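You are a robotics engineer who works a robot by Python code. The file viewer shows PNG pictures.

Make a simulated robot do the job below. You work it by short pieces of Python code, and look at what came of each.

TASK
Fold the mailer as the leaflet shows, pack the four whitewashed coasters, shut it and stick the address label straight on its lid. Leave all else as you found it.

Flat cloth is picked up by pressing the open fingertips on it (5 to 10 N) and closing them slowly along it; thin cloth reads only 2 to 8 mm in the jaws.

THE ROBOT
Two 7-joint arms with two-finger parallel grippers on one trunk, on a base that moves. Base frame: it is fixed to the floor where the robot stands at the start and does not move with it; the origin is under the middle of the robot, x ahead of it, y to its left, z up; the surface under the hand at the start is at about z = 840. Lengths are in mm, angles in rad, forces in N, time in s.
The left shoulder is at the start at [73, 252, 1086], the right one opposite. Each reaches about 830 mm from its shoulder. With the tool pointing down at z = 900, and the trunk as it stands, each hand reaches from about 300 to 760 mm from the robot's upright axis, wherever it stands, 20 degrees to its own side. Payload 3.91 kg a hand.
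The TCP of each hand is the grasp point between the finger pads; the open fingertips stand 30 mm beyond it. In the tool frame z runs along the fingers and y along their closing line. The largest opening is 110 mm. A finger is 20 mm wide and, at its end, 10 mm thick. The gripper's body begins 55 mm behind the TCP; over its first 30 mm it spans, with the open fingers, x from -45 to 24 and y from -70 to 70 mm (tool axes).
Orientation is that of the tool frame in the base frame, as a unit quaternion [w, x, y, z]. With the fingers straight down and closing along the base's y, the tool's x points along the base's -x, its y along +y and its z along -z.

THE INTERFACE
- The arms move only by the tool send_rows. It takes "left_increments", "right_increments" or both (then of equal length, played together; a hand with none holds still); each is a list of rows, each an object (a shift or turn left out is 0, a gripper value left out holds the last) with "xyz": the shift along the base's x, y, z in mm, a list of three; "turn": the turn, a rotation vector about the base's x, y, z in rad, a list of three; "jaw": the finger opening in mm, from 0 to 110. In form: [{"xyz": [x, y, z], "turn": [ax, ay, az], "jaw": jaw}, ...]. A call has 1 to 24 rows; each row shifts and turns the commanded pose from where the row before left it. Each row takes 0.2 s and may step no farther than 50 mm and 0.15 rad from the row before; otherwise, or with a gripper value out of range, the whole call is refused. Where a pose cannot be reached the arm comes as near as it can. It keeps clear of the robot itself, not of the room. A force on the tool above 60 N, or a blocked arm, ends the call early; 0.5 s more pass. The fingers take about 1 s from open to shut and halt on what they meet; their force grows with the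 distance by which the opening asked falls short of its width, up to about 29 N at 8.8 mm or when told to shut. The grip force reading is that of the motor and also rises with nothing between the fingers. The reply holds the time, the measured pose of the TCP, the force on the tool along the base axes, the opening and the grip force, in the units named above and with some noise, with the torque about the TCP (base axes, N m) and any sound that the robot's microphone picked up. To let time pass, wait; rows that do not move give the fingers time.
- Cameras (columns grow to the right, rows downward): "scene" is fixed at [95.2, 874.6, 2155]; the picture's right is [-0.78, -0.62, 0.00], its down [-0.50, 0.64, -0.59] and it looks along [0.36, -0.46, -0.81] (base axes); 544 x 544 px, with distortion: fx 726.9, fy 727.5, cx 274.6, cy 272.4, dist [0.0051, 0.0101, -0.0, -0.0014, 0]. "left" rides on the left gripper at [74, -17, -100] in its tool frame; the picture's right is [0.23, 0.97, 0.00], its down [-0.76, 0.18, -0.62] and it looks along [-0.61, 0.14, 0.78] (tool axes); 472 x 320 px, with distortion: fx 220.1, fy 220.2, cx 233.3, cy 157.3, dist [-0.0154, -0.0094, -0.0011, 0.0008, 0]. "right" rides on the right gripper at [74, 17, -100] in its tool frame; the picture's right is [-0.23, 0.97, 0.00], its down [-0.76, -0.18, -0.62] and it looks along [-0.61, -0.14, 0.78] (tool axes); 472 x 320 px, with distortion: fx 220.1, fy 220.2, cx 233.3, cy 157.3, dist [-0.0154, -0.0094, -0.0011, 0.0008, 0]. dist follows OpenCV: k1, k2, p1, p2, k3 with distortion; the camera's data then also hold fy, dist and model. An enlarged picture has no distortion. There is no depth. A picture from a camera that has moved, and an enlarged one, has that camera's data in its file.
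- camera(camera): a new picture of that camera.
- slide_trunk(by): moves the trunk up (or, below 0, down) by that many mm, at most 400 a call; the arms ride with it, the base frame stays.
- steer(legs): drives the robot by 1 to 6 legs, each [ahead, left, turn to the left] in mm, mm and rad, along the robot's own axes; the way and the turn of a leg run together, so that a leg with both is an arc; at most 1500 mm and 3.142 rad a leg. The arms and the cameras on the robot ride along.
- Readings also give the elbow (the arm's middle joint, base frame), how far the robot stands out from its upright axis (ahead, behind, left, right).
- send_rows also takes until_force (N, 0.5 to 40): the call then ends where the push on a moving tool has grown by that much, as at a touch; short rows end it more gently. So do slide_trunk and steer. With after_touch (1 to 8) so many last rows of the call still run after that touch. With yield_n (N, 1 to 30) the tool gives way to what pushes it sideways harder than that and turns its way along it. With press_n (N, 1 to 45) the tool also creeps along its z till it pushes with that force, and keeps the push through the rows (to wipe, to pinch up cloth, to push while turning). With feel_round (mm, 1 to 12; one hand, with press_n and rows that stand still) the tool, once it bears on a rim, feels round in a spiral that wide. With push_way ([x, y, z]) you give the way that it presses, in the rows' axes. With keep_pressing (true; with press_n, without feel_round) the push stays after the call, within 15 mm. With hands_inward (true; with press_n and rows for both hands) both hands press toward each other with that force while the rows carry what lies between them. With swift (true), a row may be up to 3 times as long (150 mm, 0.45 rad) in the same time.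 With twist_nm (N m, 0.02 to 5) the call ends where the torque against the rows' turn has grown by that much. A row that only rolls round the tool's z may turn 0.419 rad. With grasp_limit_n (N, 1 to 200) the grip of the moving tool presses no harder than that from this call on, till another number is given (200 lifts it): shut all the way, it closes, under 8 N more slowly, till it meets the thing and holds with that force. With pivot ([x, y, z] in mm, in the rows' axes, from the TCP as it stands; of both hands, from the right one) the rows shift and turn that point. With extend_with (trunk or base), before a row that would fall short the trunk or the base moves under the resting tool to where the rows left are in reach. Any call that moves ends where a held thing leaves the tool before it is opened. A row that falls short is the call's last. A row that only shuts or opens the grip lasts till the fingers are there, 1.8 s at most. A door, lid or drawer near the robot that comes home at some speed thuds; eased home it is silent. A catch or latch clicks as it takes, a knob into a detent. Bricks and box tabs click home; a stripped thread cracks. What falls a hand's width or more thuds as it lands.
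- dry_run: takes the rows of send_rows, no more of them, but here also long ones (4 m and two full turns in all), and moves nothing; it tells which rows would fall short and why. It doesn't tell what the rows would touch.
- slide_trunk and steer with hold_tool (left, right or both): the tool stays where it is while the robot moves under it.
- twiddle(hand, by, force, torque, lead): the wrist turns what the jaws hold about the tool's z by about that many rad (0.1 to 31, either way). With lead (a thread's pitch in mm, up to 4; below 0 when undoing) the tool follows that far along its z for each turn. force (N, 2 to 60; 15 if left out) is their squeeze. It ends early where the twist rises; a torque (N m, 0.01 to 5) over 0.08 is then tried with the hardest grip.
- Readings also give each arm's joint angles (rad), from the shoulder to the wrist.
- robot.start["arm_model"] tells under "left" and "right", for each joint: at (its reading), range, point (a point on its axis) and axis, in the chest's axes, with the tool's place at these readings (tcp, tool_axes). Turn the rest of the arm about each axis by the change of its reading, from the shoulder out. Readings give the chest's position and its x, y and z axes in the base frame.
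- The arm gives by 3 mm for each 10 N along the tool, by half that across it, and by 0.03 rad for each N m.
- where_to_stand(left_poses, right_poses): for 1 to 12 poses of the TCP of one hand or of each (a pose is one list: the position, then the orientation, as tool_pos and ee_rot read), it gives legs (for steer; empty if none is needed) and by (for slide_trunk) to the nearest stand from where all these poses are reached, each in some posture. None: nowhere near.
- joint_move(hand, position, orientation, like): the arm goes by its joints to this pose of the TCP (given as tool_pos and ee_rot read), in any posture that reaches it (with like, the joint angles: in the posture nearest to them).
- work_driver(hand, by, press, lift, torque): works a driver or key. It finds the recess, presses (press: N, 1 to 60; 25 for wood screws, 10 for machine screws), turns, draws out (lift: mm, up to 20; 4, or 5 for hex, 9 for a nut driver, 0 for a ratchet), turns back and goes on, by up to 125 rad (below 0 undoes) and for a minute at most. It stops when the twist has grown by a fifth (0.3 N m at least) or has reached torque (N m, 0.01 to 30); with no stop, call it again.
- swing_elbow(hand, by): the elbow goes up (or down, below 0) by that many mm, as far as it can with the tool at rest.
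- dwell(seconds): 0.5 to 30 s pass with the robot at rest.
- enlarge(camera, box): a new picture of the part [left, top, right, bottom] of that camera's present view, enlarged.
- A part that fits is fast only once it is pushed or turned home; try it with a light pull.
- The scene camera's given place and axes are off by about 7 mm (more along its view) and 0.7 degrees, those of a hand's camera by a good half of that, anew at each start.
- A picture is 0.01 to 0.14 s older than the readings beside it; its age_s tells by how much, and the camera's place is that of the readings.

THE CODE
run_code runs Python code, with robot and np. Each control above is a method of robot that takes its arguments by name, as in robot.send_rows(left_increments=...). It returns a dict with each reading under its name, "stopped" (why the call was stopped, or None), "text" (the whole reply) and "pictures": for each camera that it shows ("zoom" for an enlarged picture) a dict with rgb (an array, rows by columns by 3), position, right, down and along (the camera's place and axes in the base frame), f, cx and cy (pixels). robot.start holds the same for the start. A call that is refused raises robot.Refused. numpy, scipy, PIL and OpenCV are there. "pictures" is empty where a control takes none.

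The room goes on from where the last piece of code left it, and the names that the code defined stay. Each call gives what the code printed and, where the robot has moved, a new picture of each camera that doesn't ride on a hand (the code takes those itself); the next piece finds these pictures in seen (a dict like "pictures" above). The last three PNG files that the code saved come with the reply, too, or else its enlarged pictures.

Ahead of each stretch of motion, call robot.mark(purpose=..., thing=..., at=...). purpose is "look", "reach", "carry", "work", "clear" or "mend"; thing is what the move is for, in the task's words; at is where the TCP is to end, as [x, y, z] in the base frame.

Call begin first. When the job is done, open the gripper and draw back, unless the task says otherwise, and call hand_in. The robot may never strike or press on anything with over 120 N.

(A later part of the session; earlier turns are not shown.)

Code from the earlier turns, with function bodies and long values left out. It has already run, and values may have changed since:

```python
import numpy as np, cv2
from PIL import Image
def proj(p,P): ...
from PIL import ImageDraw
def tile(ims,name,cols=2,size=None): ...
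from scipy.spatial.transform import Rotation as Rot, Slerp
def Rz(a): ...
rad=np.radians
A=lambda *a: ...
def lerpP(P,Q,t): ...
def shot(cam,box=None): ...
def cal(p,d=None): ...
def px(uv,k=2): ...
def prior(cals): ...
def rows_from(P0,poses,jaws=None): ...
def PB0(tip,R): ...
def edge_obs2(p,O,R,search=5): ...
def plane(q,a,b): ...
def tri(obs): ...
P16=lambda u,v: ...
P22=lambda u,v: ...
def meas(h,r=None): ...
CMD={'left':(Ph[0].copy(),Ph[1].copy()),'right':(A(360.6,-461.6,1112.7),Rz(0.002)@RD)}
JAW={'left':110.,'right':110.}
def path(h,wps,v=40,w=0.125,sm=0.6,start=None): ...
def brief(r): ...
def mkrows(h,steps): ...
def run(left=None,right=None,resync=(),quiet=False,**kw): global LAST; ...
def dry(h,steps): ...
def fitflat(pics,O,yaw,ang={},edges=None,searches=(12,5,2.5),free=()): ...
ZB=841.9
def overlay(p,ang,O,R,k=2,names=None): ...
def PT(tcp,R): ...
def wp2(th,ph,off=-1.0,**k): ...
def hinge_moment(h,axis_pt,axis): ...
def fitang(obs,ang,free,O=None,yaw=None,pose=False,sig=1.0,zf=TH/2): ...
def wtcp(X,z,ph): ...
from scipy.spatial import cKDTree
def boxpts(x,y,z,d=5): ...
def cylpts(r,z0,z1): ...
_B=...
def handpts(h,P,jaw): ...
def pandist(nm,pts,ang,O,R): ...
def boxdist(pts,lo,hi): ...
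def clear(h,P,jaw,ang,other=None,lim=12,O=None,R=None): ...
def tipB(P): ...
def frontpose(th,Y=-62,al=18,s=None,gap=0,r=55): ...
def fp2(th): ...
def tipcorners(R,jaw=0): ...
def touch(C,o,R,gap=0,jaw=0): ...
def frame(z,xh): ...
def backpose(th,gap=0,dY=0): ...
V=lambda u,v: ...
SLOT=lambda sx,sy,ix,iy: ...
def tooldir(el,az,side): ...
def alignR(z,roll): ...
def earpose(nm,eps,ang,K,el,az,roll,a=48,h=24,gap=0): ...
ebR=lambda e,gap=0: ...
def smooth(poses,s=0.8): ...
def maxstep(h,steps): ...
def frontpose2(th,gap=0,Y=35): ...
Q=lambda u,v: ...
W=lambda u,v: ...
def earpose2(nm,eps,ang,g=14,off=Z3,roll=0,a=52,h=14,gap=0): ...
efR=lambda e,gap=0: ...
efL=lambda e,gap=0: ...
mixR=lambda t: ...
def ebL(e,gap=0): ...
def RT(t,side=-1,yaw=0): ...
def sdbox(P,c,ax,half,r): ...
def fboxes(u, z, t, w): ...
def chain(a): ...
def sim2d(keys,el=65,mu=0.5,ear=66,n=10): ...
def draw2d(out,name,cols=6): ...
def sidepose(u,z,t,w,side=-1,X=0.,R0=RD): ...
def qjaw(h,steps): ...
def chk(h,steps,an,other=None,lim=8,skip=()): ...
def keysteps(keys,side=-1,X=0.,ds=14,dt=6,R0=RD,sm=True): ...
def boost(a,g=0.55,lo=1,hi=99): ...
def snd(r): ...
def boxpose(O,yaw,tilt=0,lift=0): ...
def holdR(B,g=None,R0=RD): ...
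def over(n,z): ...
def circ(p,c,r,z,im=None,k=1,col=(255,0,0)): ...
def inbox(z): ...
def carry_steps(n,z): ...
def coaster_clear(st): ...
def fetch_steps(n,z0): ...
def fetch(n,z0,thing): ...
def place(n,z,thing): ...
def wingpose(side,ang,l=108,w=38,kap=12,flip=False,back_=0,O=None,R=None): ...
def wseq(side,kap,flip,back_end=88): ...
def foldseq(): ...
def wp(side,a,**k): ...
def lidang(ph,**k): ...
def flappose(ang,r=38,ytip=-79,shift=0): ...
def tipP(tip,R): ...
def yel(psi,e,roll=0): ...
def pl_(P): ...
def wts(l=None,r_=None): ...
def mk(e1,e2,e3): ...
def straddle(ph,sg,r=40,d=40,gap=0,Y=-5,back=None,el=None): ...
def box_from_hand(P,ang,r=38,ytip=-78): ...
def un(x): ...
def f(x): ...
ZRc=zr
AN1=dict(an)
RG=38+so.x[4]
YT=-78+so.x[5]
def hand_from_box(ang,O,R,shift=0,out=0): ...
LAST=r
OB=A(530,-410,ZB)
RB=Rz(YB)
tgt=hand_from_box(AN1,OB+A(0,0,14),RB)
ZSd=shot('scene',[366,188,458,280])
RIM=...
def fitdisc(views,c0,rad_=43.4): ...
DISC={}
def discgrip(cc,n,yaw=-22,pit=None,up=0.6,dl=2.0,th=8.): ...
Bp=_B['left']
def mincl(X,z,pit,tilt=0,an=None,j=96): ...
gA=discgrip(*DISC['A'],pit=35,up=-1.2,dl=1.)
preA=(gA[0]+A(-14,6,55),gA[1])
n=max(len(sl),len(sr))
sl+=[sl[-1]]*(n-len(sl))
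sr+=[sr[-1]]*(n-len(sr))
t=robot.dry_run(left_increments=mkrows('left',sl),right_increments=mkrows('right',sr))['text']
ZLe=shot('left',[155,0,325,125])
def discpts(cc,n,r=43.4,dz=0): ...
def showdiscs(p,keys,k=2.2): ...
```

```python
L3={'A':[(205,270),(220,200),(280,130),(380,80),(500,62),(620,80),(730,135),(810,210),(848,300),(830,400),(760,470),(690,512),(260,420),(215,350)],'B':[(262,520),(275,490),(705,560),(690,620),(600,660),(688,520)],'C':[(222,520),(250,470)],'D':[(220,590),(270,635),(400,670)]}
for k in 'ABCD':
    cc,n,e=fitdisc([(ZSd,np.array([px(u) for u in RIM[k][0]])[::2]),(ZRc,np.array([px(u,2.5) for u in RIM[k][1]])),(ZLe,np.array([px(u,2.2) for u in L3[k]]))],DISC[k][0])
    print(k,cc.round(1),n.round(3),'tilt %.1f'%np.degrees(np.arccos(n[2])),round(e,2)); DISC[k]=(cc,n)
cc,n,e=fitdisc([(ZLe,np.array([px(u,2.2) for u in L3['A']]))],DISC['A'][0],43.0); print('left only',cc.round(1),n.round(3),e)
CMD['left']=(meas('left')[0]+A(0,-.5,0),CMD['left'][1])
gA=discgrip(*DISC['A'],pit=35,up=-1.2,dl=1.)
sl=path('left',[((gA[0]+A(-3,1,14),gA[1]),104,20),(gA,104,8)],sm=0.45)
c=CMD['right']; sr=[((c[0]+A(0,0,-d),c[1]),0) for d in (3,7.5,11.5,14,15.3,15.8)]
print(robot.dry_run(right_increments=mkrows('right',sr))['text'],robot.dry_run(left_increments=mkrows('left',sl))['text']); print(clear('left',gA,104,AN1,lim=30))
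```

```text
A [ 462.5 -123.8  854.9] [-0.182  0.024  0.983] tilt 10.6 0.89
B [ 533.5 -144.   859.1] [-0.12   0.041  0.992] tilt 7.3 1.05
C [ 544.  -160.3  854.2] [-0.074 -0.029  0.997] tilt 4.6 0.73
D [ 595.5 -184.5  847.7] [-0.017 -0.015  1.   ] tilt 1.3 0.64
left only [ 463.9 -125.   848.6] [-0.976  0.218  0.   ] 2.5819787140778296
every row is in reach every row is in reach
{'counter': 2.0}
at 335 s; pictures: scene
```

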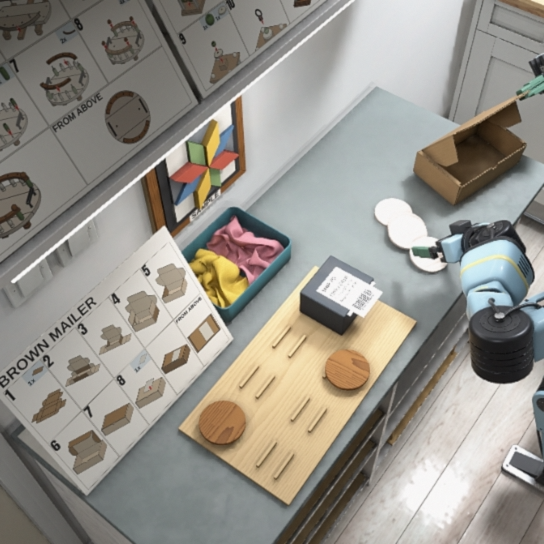

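```python
for k in DISC: DISC[k]=(DISC[k][0]+A(0,0,1.3),DISC[k][1])
gA=discgrip(*DISC['A'],pit=35,up=-1.2,dl=1.)
sl=path('left',[((gA[0]+A(-3,1,14),gA[1]),104,20),(gA,104,8)],sm=0.45)+[(gA,81)]*3
robot.mark(purpose='mend',thing='spilled coaster (front one); mailer set down',at=list(gA[0].round(0)))
r=run(left=sl,right=sr); print(snd(r),r.get('right_mean force'))
O2,R2=box_from_hand(meas('right'),AN1,RG,YT); print(O2.round(1),Rot.from_matrix(R2).as_euler('zyx',degrees=True).round(1))
zl=shot('left',[90,20,390,250]); zs=shot('scene',[390,50,544,220]); zs2=shot('scene',[385,205,475,295])
tile([overlay(zs,AN1,OB,RB,k=1.5),Image.fromarray(zs2['rgb']).resize((816,816),Image.LANCZOS),Image.fromarray(zl['rgb']).resize((816,551),Image.LANCZOS)],'g8.png',cols=2)
```

```text
t 337.6 stopped None
l pos [ 449.8 -120.8  875.3] dcmd [ 0.6 -1.3  0.5] drot 0.005 F [-0.4, 0.2, -0.8] M [0.01, 0.0, 0.01] jaw 87.9 grip 23.2
r pos [ 473.2 -509.  1048.8] dcmd [ 0.9 -1.6  0.6] drot 0.002 F [0.5, 0.1, 0.2] M [0.08, -0.02, 0.0] jaw 1.7 grip 28.9
left joints allow a turn about the tool's z of: [4.712, -3.491]
right joints allow a turn about the tool's z of: [0.0, -6.283]
[] [0.1, -0.2, 0.22]
[ 531.4 -412.   840.7] [-14.1  -0.1  -0.1]
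at 338 s; pictures: scene, g8.png
```

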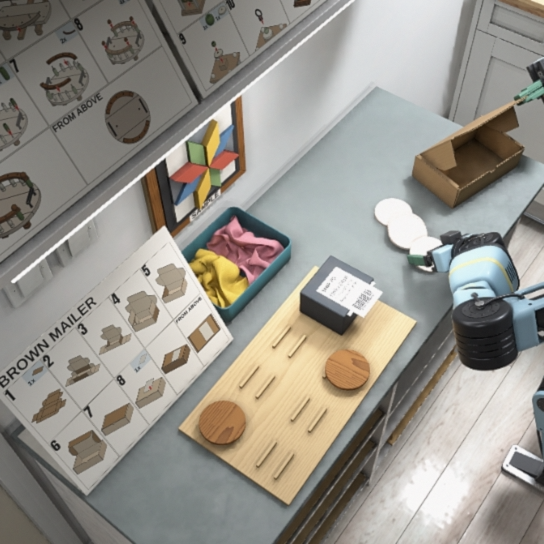

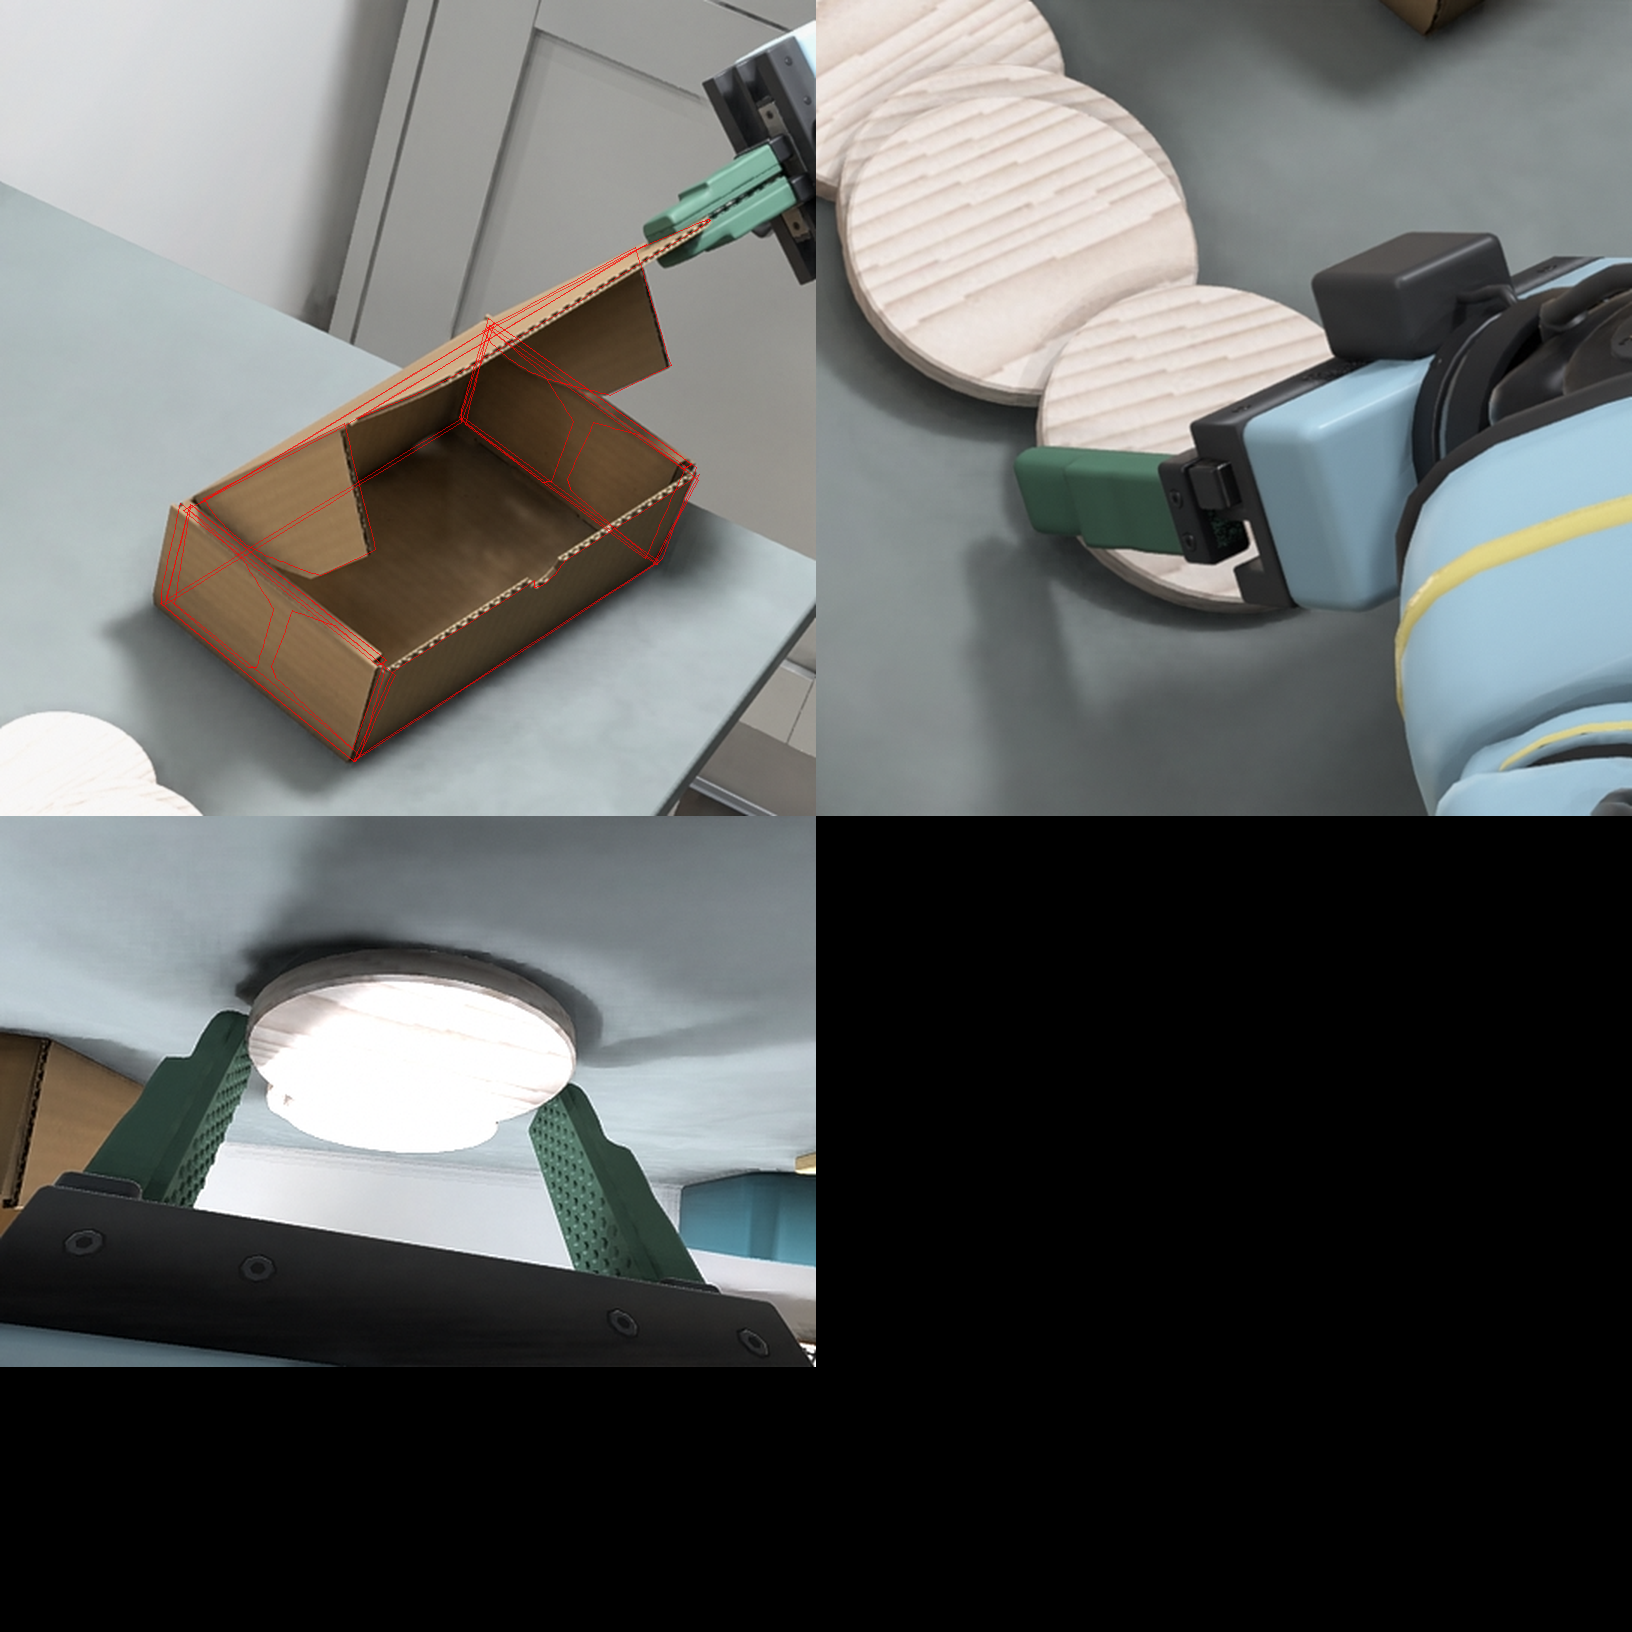

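```python
obs=[(zs,'sL',(69.8,181.7),px((172,508),1.5),-1.25),(zs,'sL',(68,113),px((155,600),1.5),-1.25),(zs,'sL',(-68,113),px((350,762),1.5),-1.25),(zs,'sR',(-69.8,-181.7),px((693,462),1.5),-1.25),(zs,'sR',(-68,-113),px((660,563),1.5),-1.25),(zs,'front',(-136.3,10.5),px((528,579),1.5),0),(zs,'wL',(241,160.7),px((367,554),1.5),0),(zs,'wR',(241,-160.7),px((668,367),1.5),0),(zs,'lid',(268,101.3),px((350,425),1.5),0)]
AN1,O_,y_=fitang(obs,AN1,['front','lid'],pose=True)
OB=(O_+A(531.4,-411,ZB))/2; YB=(y_+rad(-14.1))/2; RB=Rz(YB); print(OB,np.degrees(YB))
YW=np.degrees(YB); UP=A(0,0,1.); YS=10
def inb(X,z,pit,Y=None,tilt=0,yaw=None,up=-1.2):
    n=RB@A(-np.sin(rad(tilt)),0,np.cos(rad(tilt))); return discgrip(OB+RB@A(X,YS if Y is None else Y,z),n,YW if yaw is None else yaw,pit,up=up,dl=1.)
def way_in(zt,pit,Xs=6):
    return [(inb(-108,100,pit,Y=140,yaw=YW-4),None,36),(inb(-92,98,pit,Y=35),None,32),(inb(-19,84,pit,tilt=2),None,24),(inb(-8,58,pit,tilt=1),None,18),(inb(Xs-2,zt+12,pit),None,14),(inb(Xs,zt,pit),None,6)]
def held_clear(st,pit,jaw=88):
    P0=inb(0,0,pit); t=np.linspace(0,2*np.pi,24); rim=np.r_[np.c_[44*np.cos(t),44*np.sin(t)+YS,0*t],np.c_[44*np.cos(t),44*np.sin(t)+YS,0*t-8]]@RB.T+OB; L=(rim-P0[0])@P0[1]; res={}
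    for P,j in st:
        f,b=handpts('left',P,j if jaw is None else jaw); pts=np.r_[f,b] if jaw is None else np.r_[f,b,L@P[1].T+P[0]]
        for nm in ('front','lid','flap','wL','wR','iL','iR','sL','back'): res[nm]=min(res.get(nm,99),round(pandist(nm,pts,AN1,OB,RB)))
        of,ob_=handpts('right',meas('right'),2); res['hand']=min(res.get('hand',99),round(cKDTree(np.r_[of,ob_]).query(pts)[0].min()))
    return res
c=CMD['left']
st=path('left',[((c[0]+A(-3,0,35),c[1]),None,16)]+way_in(10.8,35),sm=0.5)
print(maxstep('left',st),held_clear(st,35)); dry('left',st)
```

```text
{'front': 86.6, 'lid': 33.8} [ 531.9 -409.3  841.9] yaw -13.96 res [ 0.4 -1.7 -0.2  2.  -1.2  0.   1.3  1.2 -1.8 -1.5  0.3 -0.3  1.7  0.2  0.5  0.4 -0.9 -0.3]
[ 531.6594 -410.1567  841.9   ] -14.028713051105223
(np.float64(34.6), np.float64(0.05), 21) {'front': 9, 'lid': 17, 'flap': 8, 'wL': 23, 'wR': 54, 'iL': 20, 'iR': 56, 'sL': 20, 'back': 16, 'hand': 47}
left 21 rows: every row is in reach
at 338 s; pictures: scene
```

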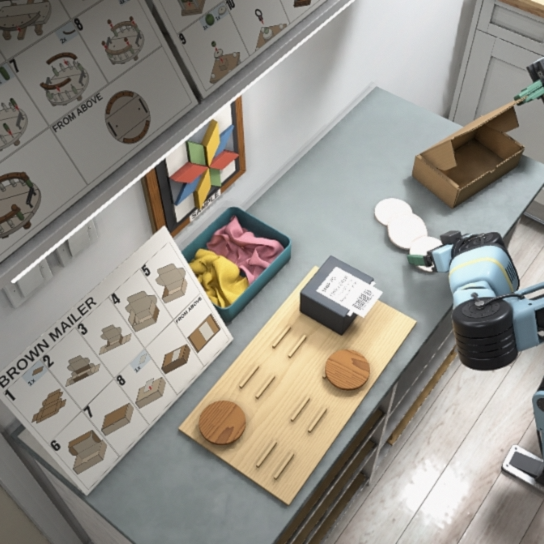

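```python
def way_in(zt,pit,Xs=7):
    return [(inb(-108,102,pit,Y=140,yaw=YW-4,tilt=5),None,36),(inb(-92,100,pit,Y=35,tilt=5),None,32),(inb(-17,87,pit,tilt=5),None,24),(inb(-6,60,pit,tilt=3),None,18),(inb(Xs-1,zt+12,pit),None,14),(inb(Xs,zt,pit),None,6)]
st=path('left',[((c[0]+A(-3,0,35),c[1]),None,16)]+way_in(9.6,35),sm=0.5); print(held_clear(st,35))
robot.mark(purpose='mend',thing='spilled coaster back into the mailer',at=list(st[-1][0][0].round(0)))
r=run(left=st+[st[-1]]*2); print(snd(r),r.get('left_mean force'))
zs=shot('scene',[390,50,544,220]); zs2=shot('scene',[366,188,458,280]); pl=shot('left')
tile([overlay(zs,AN1,OB,RB,k=1.5,names=['front']),showdiscs(zs2,'BCD',k=1.5),overlay(pl,AN1,OB,RB,k=1.7)],'g9.png',cols=2)
```

```text
{'front': 8, 'lid': 17, 'flap': 9, 'wL': 20, 'wR': 54, 'iL': 25, 'iR': 56, 'sL': 24, 'back': 15, 'hand': 48}
t 342.3 stopped None
l pos [ 531.5 -401.3  872.9] dcmd [ 0.7 -1.7  0.6] drot 0.009 F [0.2, -0.1, 4.0] M [0.2, 0.0, 0.01] jaw 87.9 grip 23.2
r pos [ 472.3 -507.5 1048.6] dcmd [-0.  -0.1  0.4] drot 0.001 F [0.5, 0.6, -0.6] M [0.03, -0.01, -0.02] jaw 1.7 grip 29.2
left joints allow a turn about the tool's z of: [2.618, -2.618]
[] [-1.09, 0.01, 4.16]
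at 342 s; pictures: scene, g9.png
```

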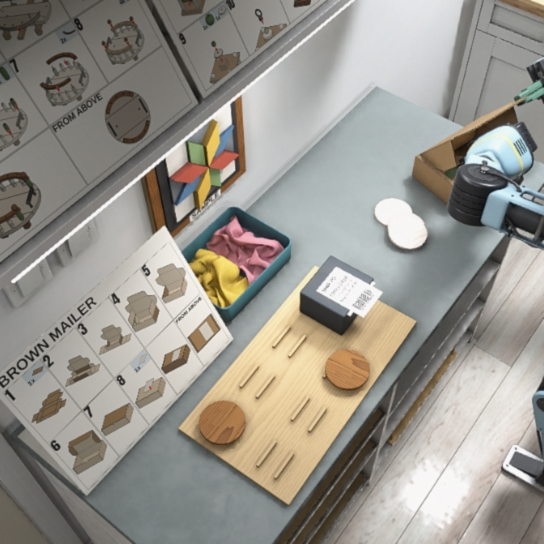

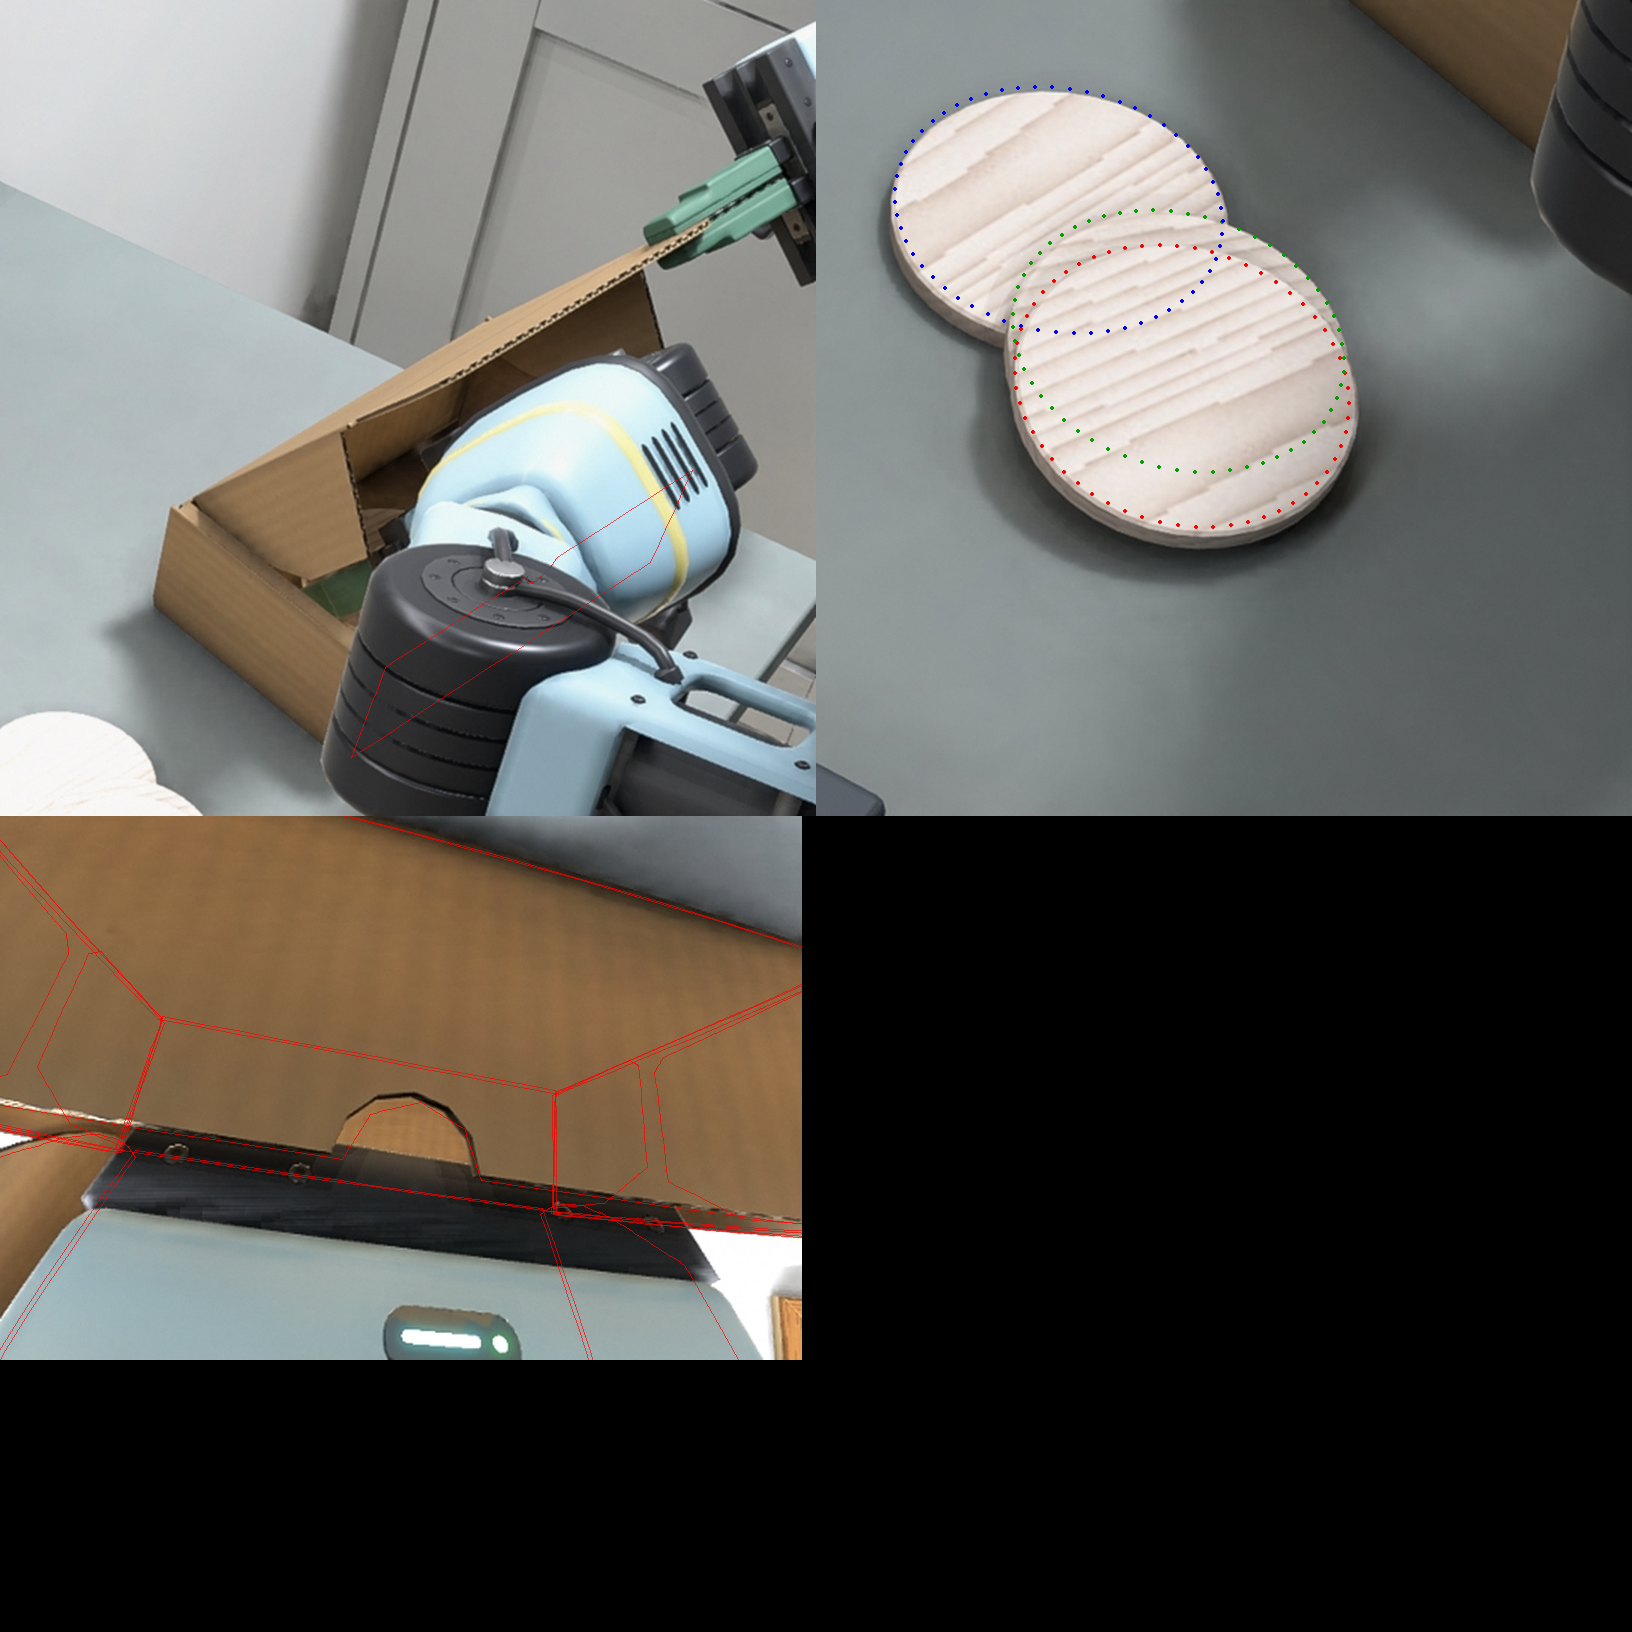

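```python
nn=A(-0.122,0.055,1); nn/=np.linalg.norm(nn)
DISC['B']=(A(533.3,-144,860.3),nn); DISC['C']=(A(543.8,-160.2,854.8),nn); DISC['D']=(A(595.3,-184.3,848.7),UP)
def way_out(zt,pit,Xs=7):
    s=[(inb(Xs,zt+1,pit),100),(inb(Xs-1,zt+4,pit),100)]
    return s,[(inb(-10,52,pit,tilt=2),100,22),(inb(-45,88,pit,tilt=5),100,28),(inb(-92,100,pit,Y=50,tilt=5),104,32),(inb(-95,100,pit,Y=165,yaw=YW-5,tilt=5),104,34)]
def fetch2(zt,pit0,g):
    s,w=way_out(zt,pit0); j0=JAW['left']; JAW['left']=100
    w+=[((g[0]+A(-25,11,48),g[1]),104,30),((g[0]+A(-4,2,13),g[1]),104,18),(g,104,7)]
    st=s+qjaw('left',path('left',w,sm=0.5,start=s[-1][0])); JAW['left']=j0
    return st
gB=discgrip(*DISC['B'],yaw=-24,pit=36.5,up=0.2,dl=1.)
st=fetch2(9.6,35,gB); print(maxstep('left',st),held_clear(st,35,None)); dry('left',st)
```

```text
(np.float64(32.2), np.float64(0.031), 21) {'front': 12, 'lid': 26, 'flap': 13, 'wL': 25, 'wR': 48, 'iL': 21, 'iR': 50, 'sL': 22, 'back': 44, 'hand': 53}
left 21 rows: every row is in reach
at 342 s; pictures: scene
```

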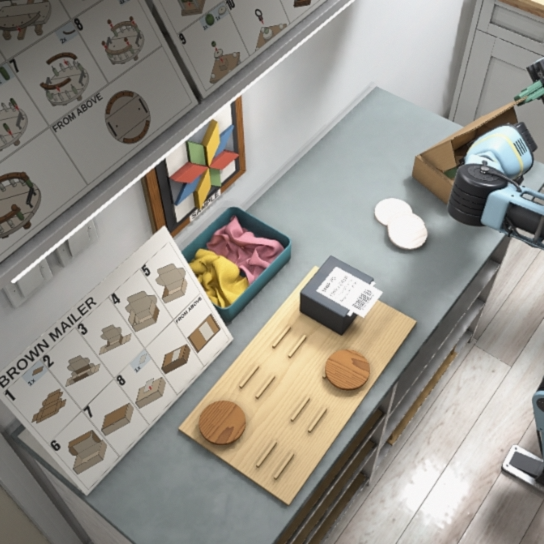

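```python
robot.mark(purpose='mend',thing='spilled coaster (second)',at=list(gB[0].round(0)))
r=run(left=st+[(gB,81)]*3); print(snd(r),r.get('left_mean force'))
def look(name):
    zs=shot('scene',[400,70,544,214]); zs2=shot('scene',[366,188,458,280]); zl=shot('left',[90,20,390,250])
    tile([Image.fromarray(zs['rgb']).resize((760,760),Image.LANCZOS),Image.fromarray(zs2['rgb']).resize((760,760),Image.LANCZOS),Image.fromarray(zl['rgb']).resize((760,514),Image.LANCZOS)],name,cols=3)
look('g10.png')
```

```text
t 347.7 stopped None
l pos [ 520.1 -138.3  882. ] dcmd [-0.4 -0.   1.4] drot 0.004 F [0.0, -0.3, -0.2] M [-0.01, -0.03, -0.03] jaw 88.3 grip 23.2
r pos [ 472.4 -507.5 1048.7] dcmd [ 0.1 -0.1  0.5] drot 0.003 F [-0.3, 0.3, 0.7] M [0.03, 0.04, 0.0] jaw 1.7 grip 28.9
left joints allow a turn about the tool's z of: [4.712, -3.491]
[] [-0.18, 0.04, 0.41]
at 348 s; pictures: scene
```

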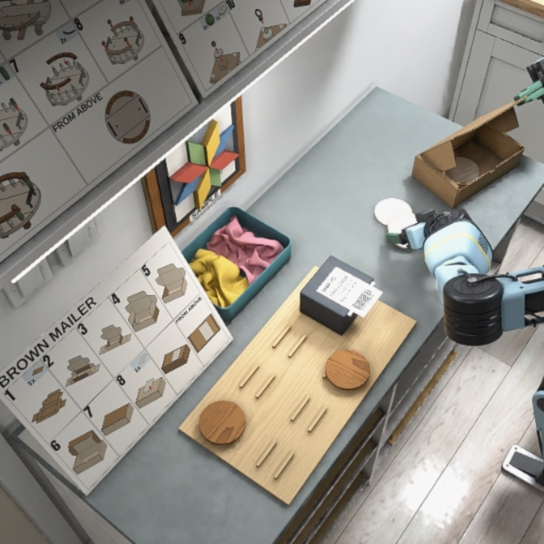

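View /workdir/runs/start0/g10.png

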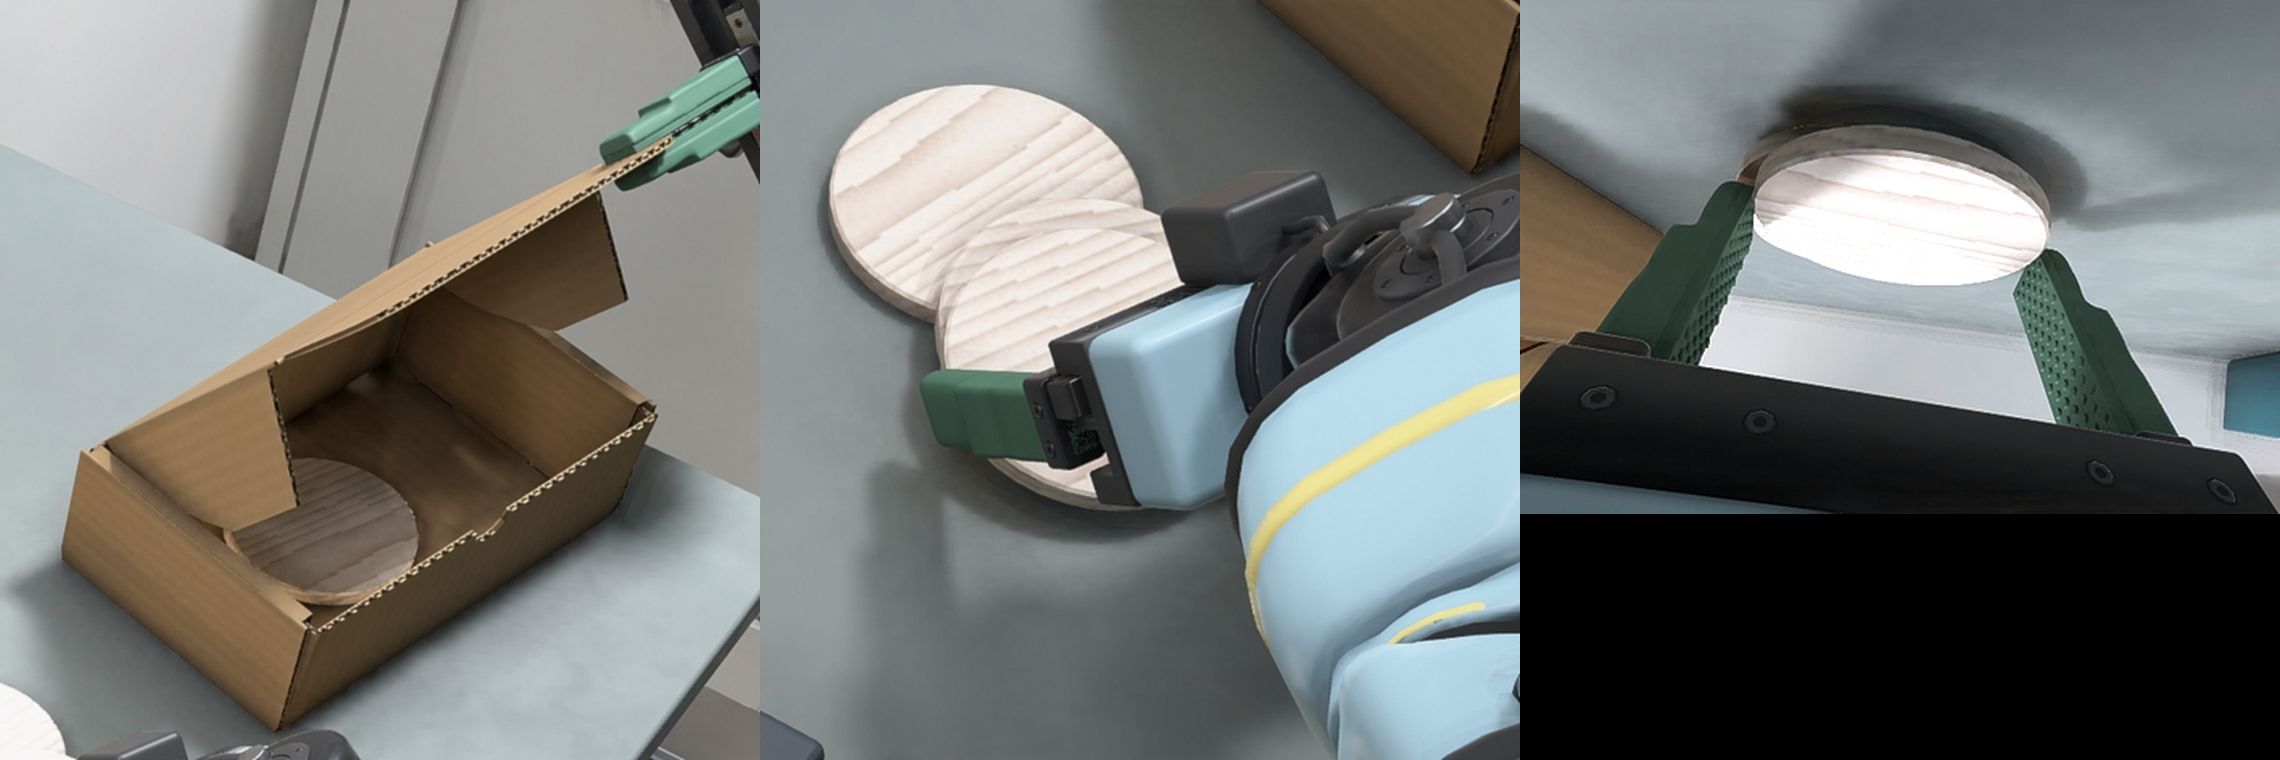

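```python
def look(name):
    zs=shot('scene',[400,70,544,214]); zs2=shot('scene',[366,188,458,280]); zl=shot('left',[90,20,390,250])
    tile([Image.fromarray(zs['rgb']).resize((600,600),Image.LANCZOS),Image.fromarray(zs2['rgb']).resize((600,600),Image.LANCZOS),Image.fromarray(zl['rgb']).resize((600,405),Image.LANCZOS)],name,cols=3)
def place2(zt,pit,thing):
    c=CMD['left']; st=path('left',[((c[0]+A(-6,2,32),c[1]),None,14)]+way_in(zt,pit),sm=0.5); hc=held_clear(st,pit); print(maxstep('left',st),hc)
    k=int(np.ceil(len(st)/24)); t=robot.dry_run(left_increments=mkrows('left',st[k-1::k]))['text']
    if min(hc.values())<5 or 'every row' not in t: print('not run',t); return None
    robot.mark(purpose='mend',thing=thing,at=list(st[-1][0][0].round(0)))
    r=run(left=st+[st[-1]]*2); print(snd(r),r.get('left_mean force')); return r
r=place2(17.4+1.8,36.5,'spilled coaster (second) back into the mailer')
zs2=shot('scene',[366,188,458,280]); showdiscs(zs2,'CD',k=1.5).save('g11.png')
```

```text
(np.float64(34.7), np.float64(0.029), 21) {'front': 9, 'lid': 20, 'flap': 10, 'wL': 21, 'wR': 54, 'iL': 25, 'iR': 56, 'sL': 24, 'back': 15, 'hand': 48}
t 352.4 stopped None
l pos [ 530.8 -400.6  882.5] dcmd [ 0.8 -1.2  0.8] drot 0.009 F [-0.7, 0.5, 4.4] M [0.03, -0.06, 0.03] jaw 88.3 grip 22.8
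r pos [ 472.4 -507.5 1048.6] dcmd [ 0.1 -0.1  0.4] drot 0.003 F [0.6, -0.2, -0.6] M [0.04, 0.05, -0.05] jaw 1.7 grip 28.7
left joints allow a turn about the tool's z of: [2.618, -2.618]
[] [-1.57, 0.17, 4.83]
at 352 s; pictures: scene, g11.png
```

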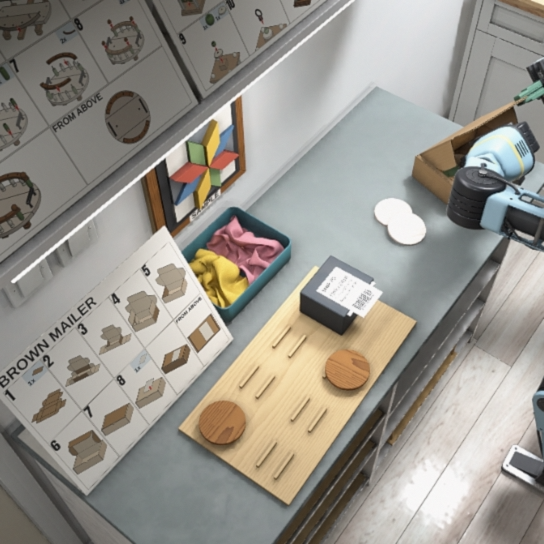

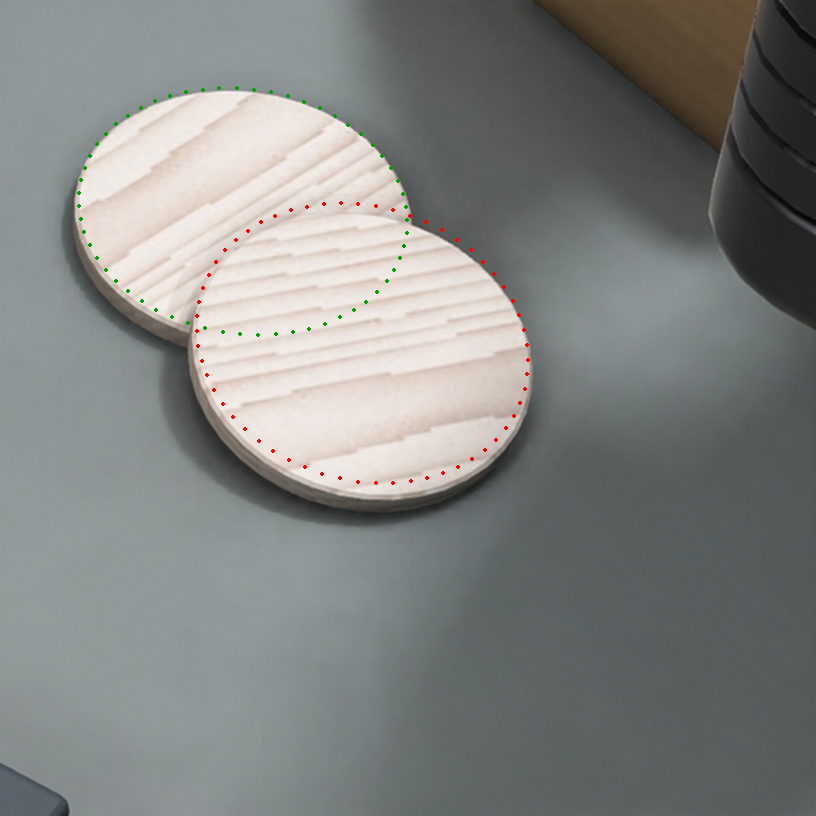

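```python
DISC['C']=(A(542,-158,854.6),nn); DISC['D']=(A(595,-183.8,848.7),UP)
def get2(zt,pit0,g,thing):
    st=fetch2(zt,pit0,g); hc=held_clear(st,pit0,None); print(maxstep('left',st),hc)
    t=robot.dry_run(left_increments=mkrows('left',st[:24]))['text']
    if min(hc.values())<5 or 'every row' not in t: print('not run',t); return None
    robot.mark(purpose='mend',thing=thing,at=list(g[0].round(0)))
    r=run(left=st+[(g,81)]*(min(3,24-len(st)) if len(st)<23 else 3)); print(snd(r),r.get('left_mean force')); return r
gC=discgrip(*DISC['C'],yaw=-24,pit=38,up=-1.5,dl=1.)
r=get2(19.2,36.5,gC,'spilled coaster (third)'); look('g12.png')
```

```text
(np.float64(32.7), np.float64(0.034), 20) {'front': 15, 'lid': 27, 'flap': 14, 'wL': 25, 'wR': 48, 'iL': 21, 'iR': 50, 'sL': 25, 'back': 44, 'hand': 53}
t 357.6 stopped None
l pos [ 529.8 -154.1  873.3] dcmd [ 1.1 -2.   0.5] drot 0.002 F [0.4, -0.5, 0.5] M [-0.03, 0.01, 0.0] jaw 88.2 grip 23.5
r pos [ 472.5 -507.5 1048.6] dcmd [ 0.2 -0.1  0.4] drot 0.003 F [0.5, -0.3, -0.4] M [0.01, 0.02, -0.02] jaw 1.7 grip 29.5
left joints allow a turn about the tool's z of: [4.887, -3.491]
[] [-0.01, 0.37, -0.27]
at 358 s; pictures: scene, g12.png
```

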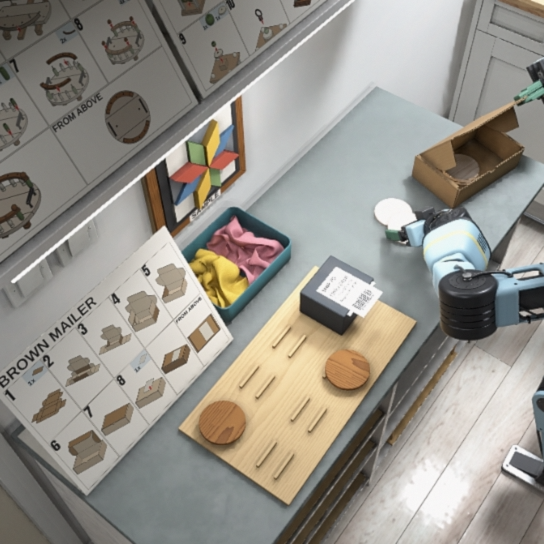

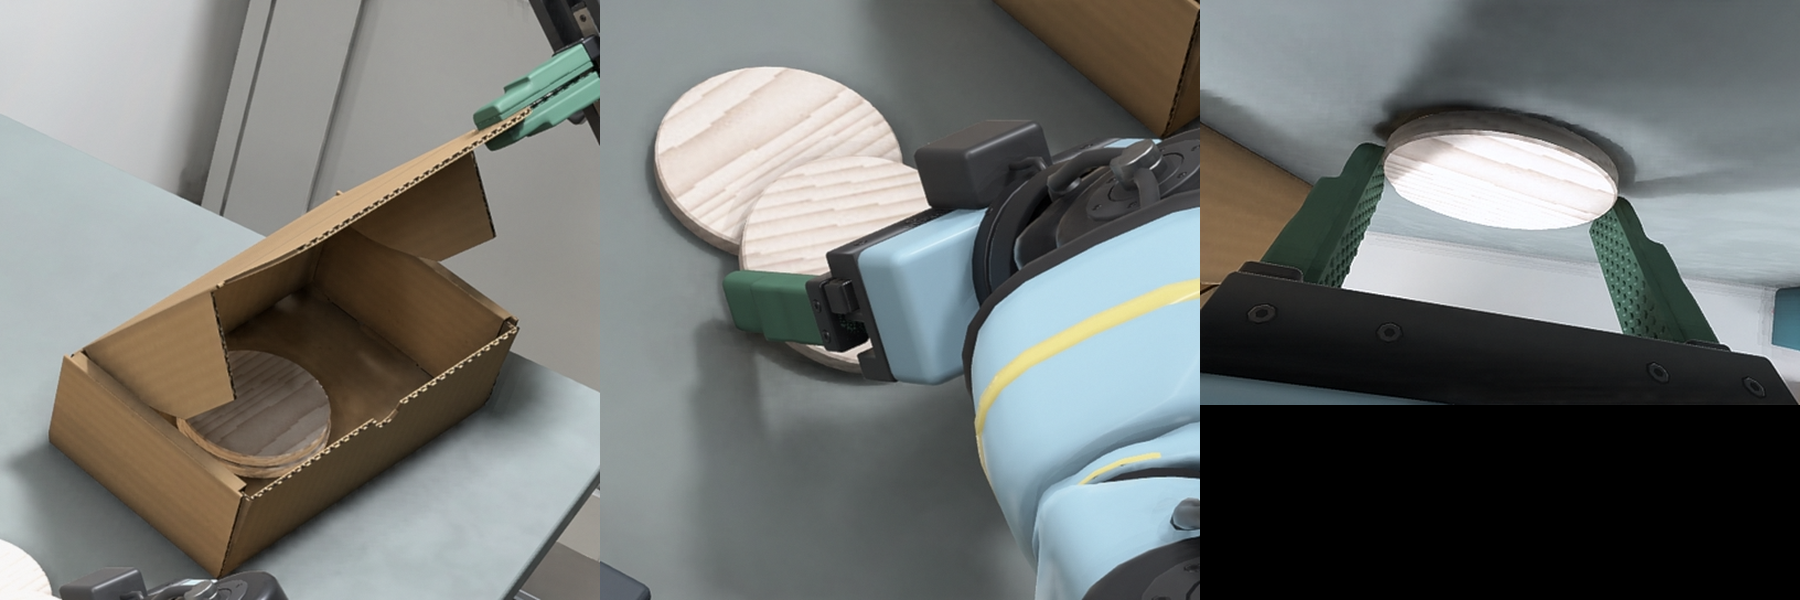

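```python
r=place2(26.2,38,'spilled coaster (third) back into the mailer')
if r and not r['stopped'] and r['left_gripper_width']>85 and r['left_mean force'][2]>0.7:
    gD=discgrip(*DISC['D'],yaw=-20,pit=38,up=-1.3,dl=1.)
    r=get2(26.2,38,gD,'spilled coaster (last)')
look('g13.png')
```

```text
(np.float64(34.7), np.float64(0.03), 20) {'front': 9, 'lid': 21, 'flap': 12, 'wL': 20, 'wR': 54, 'iL': 24, 'iR': 56, 'sL': 18, 'back': 15, 'hand': 50}
t 362.3 stopped None
l pos [ 528.5 -399.3  888.5] dcmd [-0.7 -0.1  0.1] drot 0.007 F [1.4, 1.6, 1.1] M [-0.05, -0.03, 0.04] jaw 88.2 grip 22.9
r pos [ 472.4 -507.5 1048.7] dcmd [ 0.1 -0.1  0.5] drot 0.002 F [0.0, -0.9, 0.1] M [0.04, 0.02, -0.02] jaw 1.7 grip 29.2
left joints allow a turn about the tool's z of: [2.618, -2.618]
[] [0.37, 0.46, 1.13]
(np.float64(31.7), np.float64(0.026), 21) {'front': 15, 'lid': 26, 'flap': 15, 'wL': 25, 'wR': 48, 'iL': 21, 'iR': 50, 'sL': 17, 'back': 45, 'hand': 53}
t 368.0 stopped None
l pos [ 584.3 -179.5  870.4] dcmd [0.6 0.2 1.5] drot 0.002 F [0.2, 0.8, 2.3] M [-0.16, -0.03, 0.04] jaw 88.2 grip 23.2
r pos [ 472.2 -507.5 1048.8] dcmd [-0.1 -0.1  0.6] drot 0.001 F [0.4, 0.1, -0.1] M [-0.01, 0.02, -0.05] jaw 1.7 grip 29.2
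left joints allow a turn about the tool's z of: [4.712, -3.316]
[] [-0.02, 0.67, 2.65]
at 368 s; pictures: scene, g13.png
```

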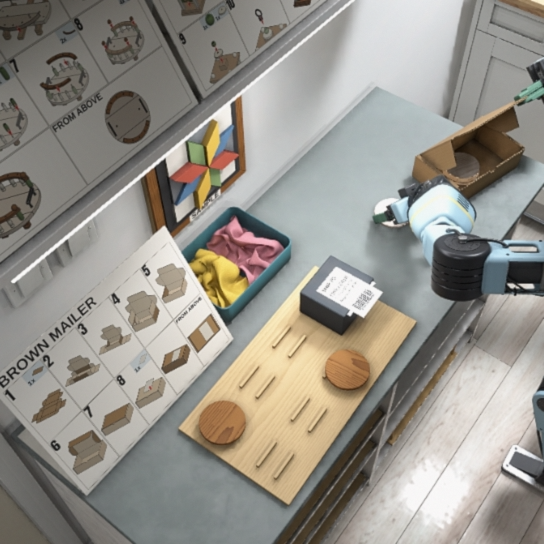

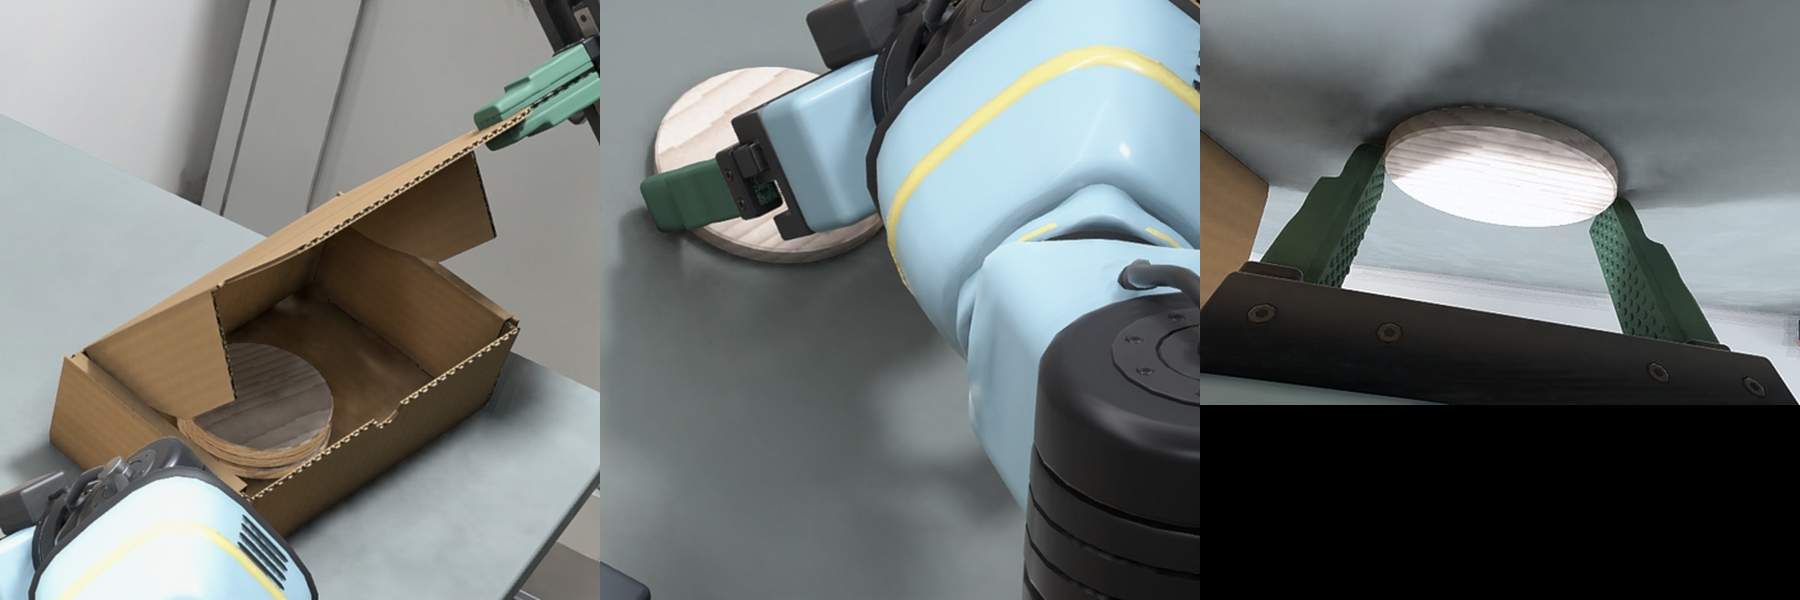

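```python
r=place2(35.0,38,'spilled coaster (last) back into the mailer')
print(LAST['left_joint angles'],LAST['right_joint angles'],LAST['chest position'])
```

```text
(np.float64(35.2), np.float64(0.033), 20) {'front': 7, 'lid': 18, 'flap': 7, 'wL': 20, 'wR': 54, 'iL': 13, 'iR': 56, 'sL': 7, 'back': 15, 'hand': 49}
t 372.5 stopped None
l pos [ 529.3 -399.3  898.3] dcmd [ 0.1 -0.1  1.1] drot 0.002 F [0.1, 0.6, -0.4] M [-0.03, 0.04, -0.02] jaw 88.2 grip 23.3
r pos [ 472.4 -507.6 1048.7] dcmd [ 0.1 -0.2  0.5] drot 0.003 F [0.8, 0.0, 0.5] M [0.05, -0.01, 0.01] jaw 1.7 grip 28.8
left joints allow a turn about the tool's z of: [2.618, -2.618]
[] [0.03, 0.16, -0.11]
[1.929, 0.155, -1.847, 1.717, 0.768, -1.21, 1.553] [2.412, 1.014, -2.484, 2.019, -2.257, -0.696, 3.005] [40.2, -356.5, 1172.0]
at 373 s; pictures: scene
```

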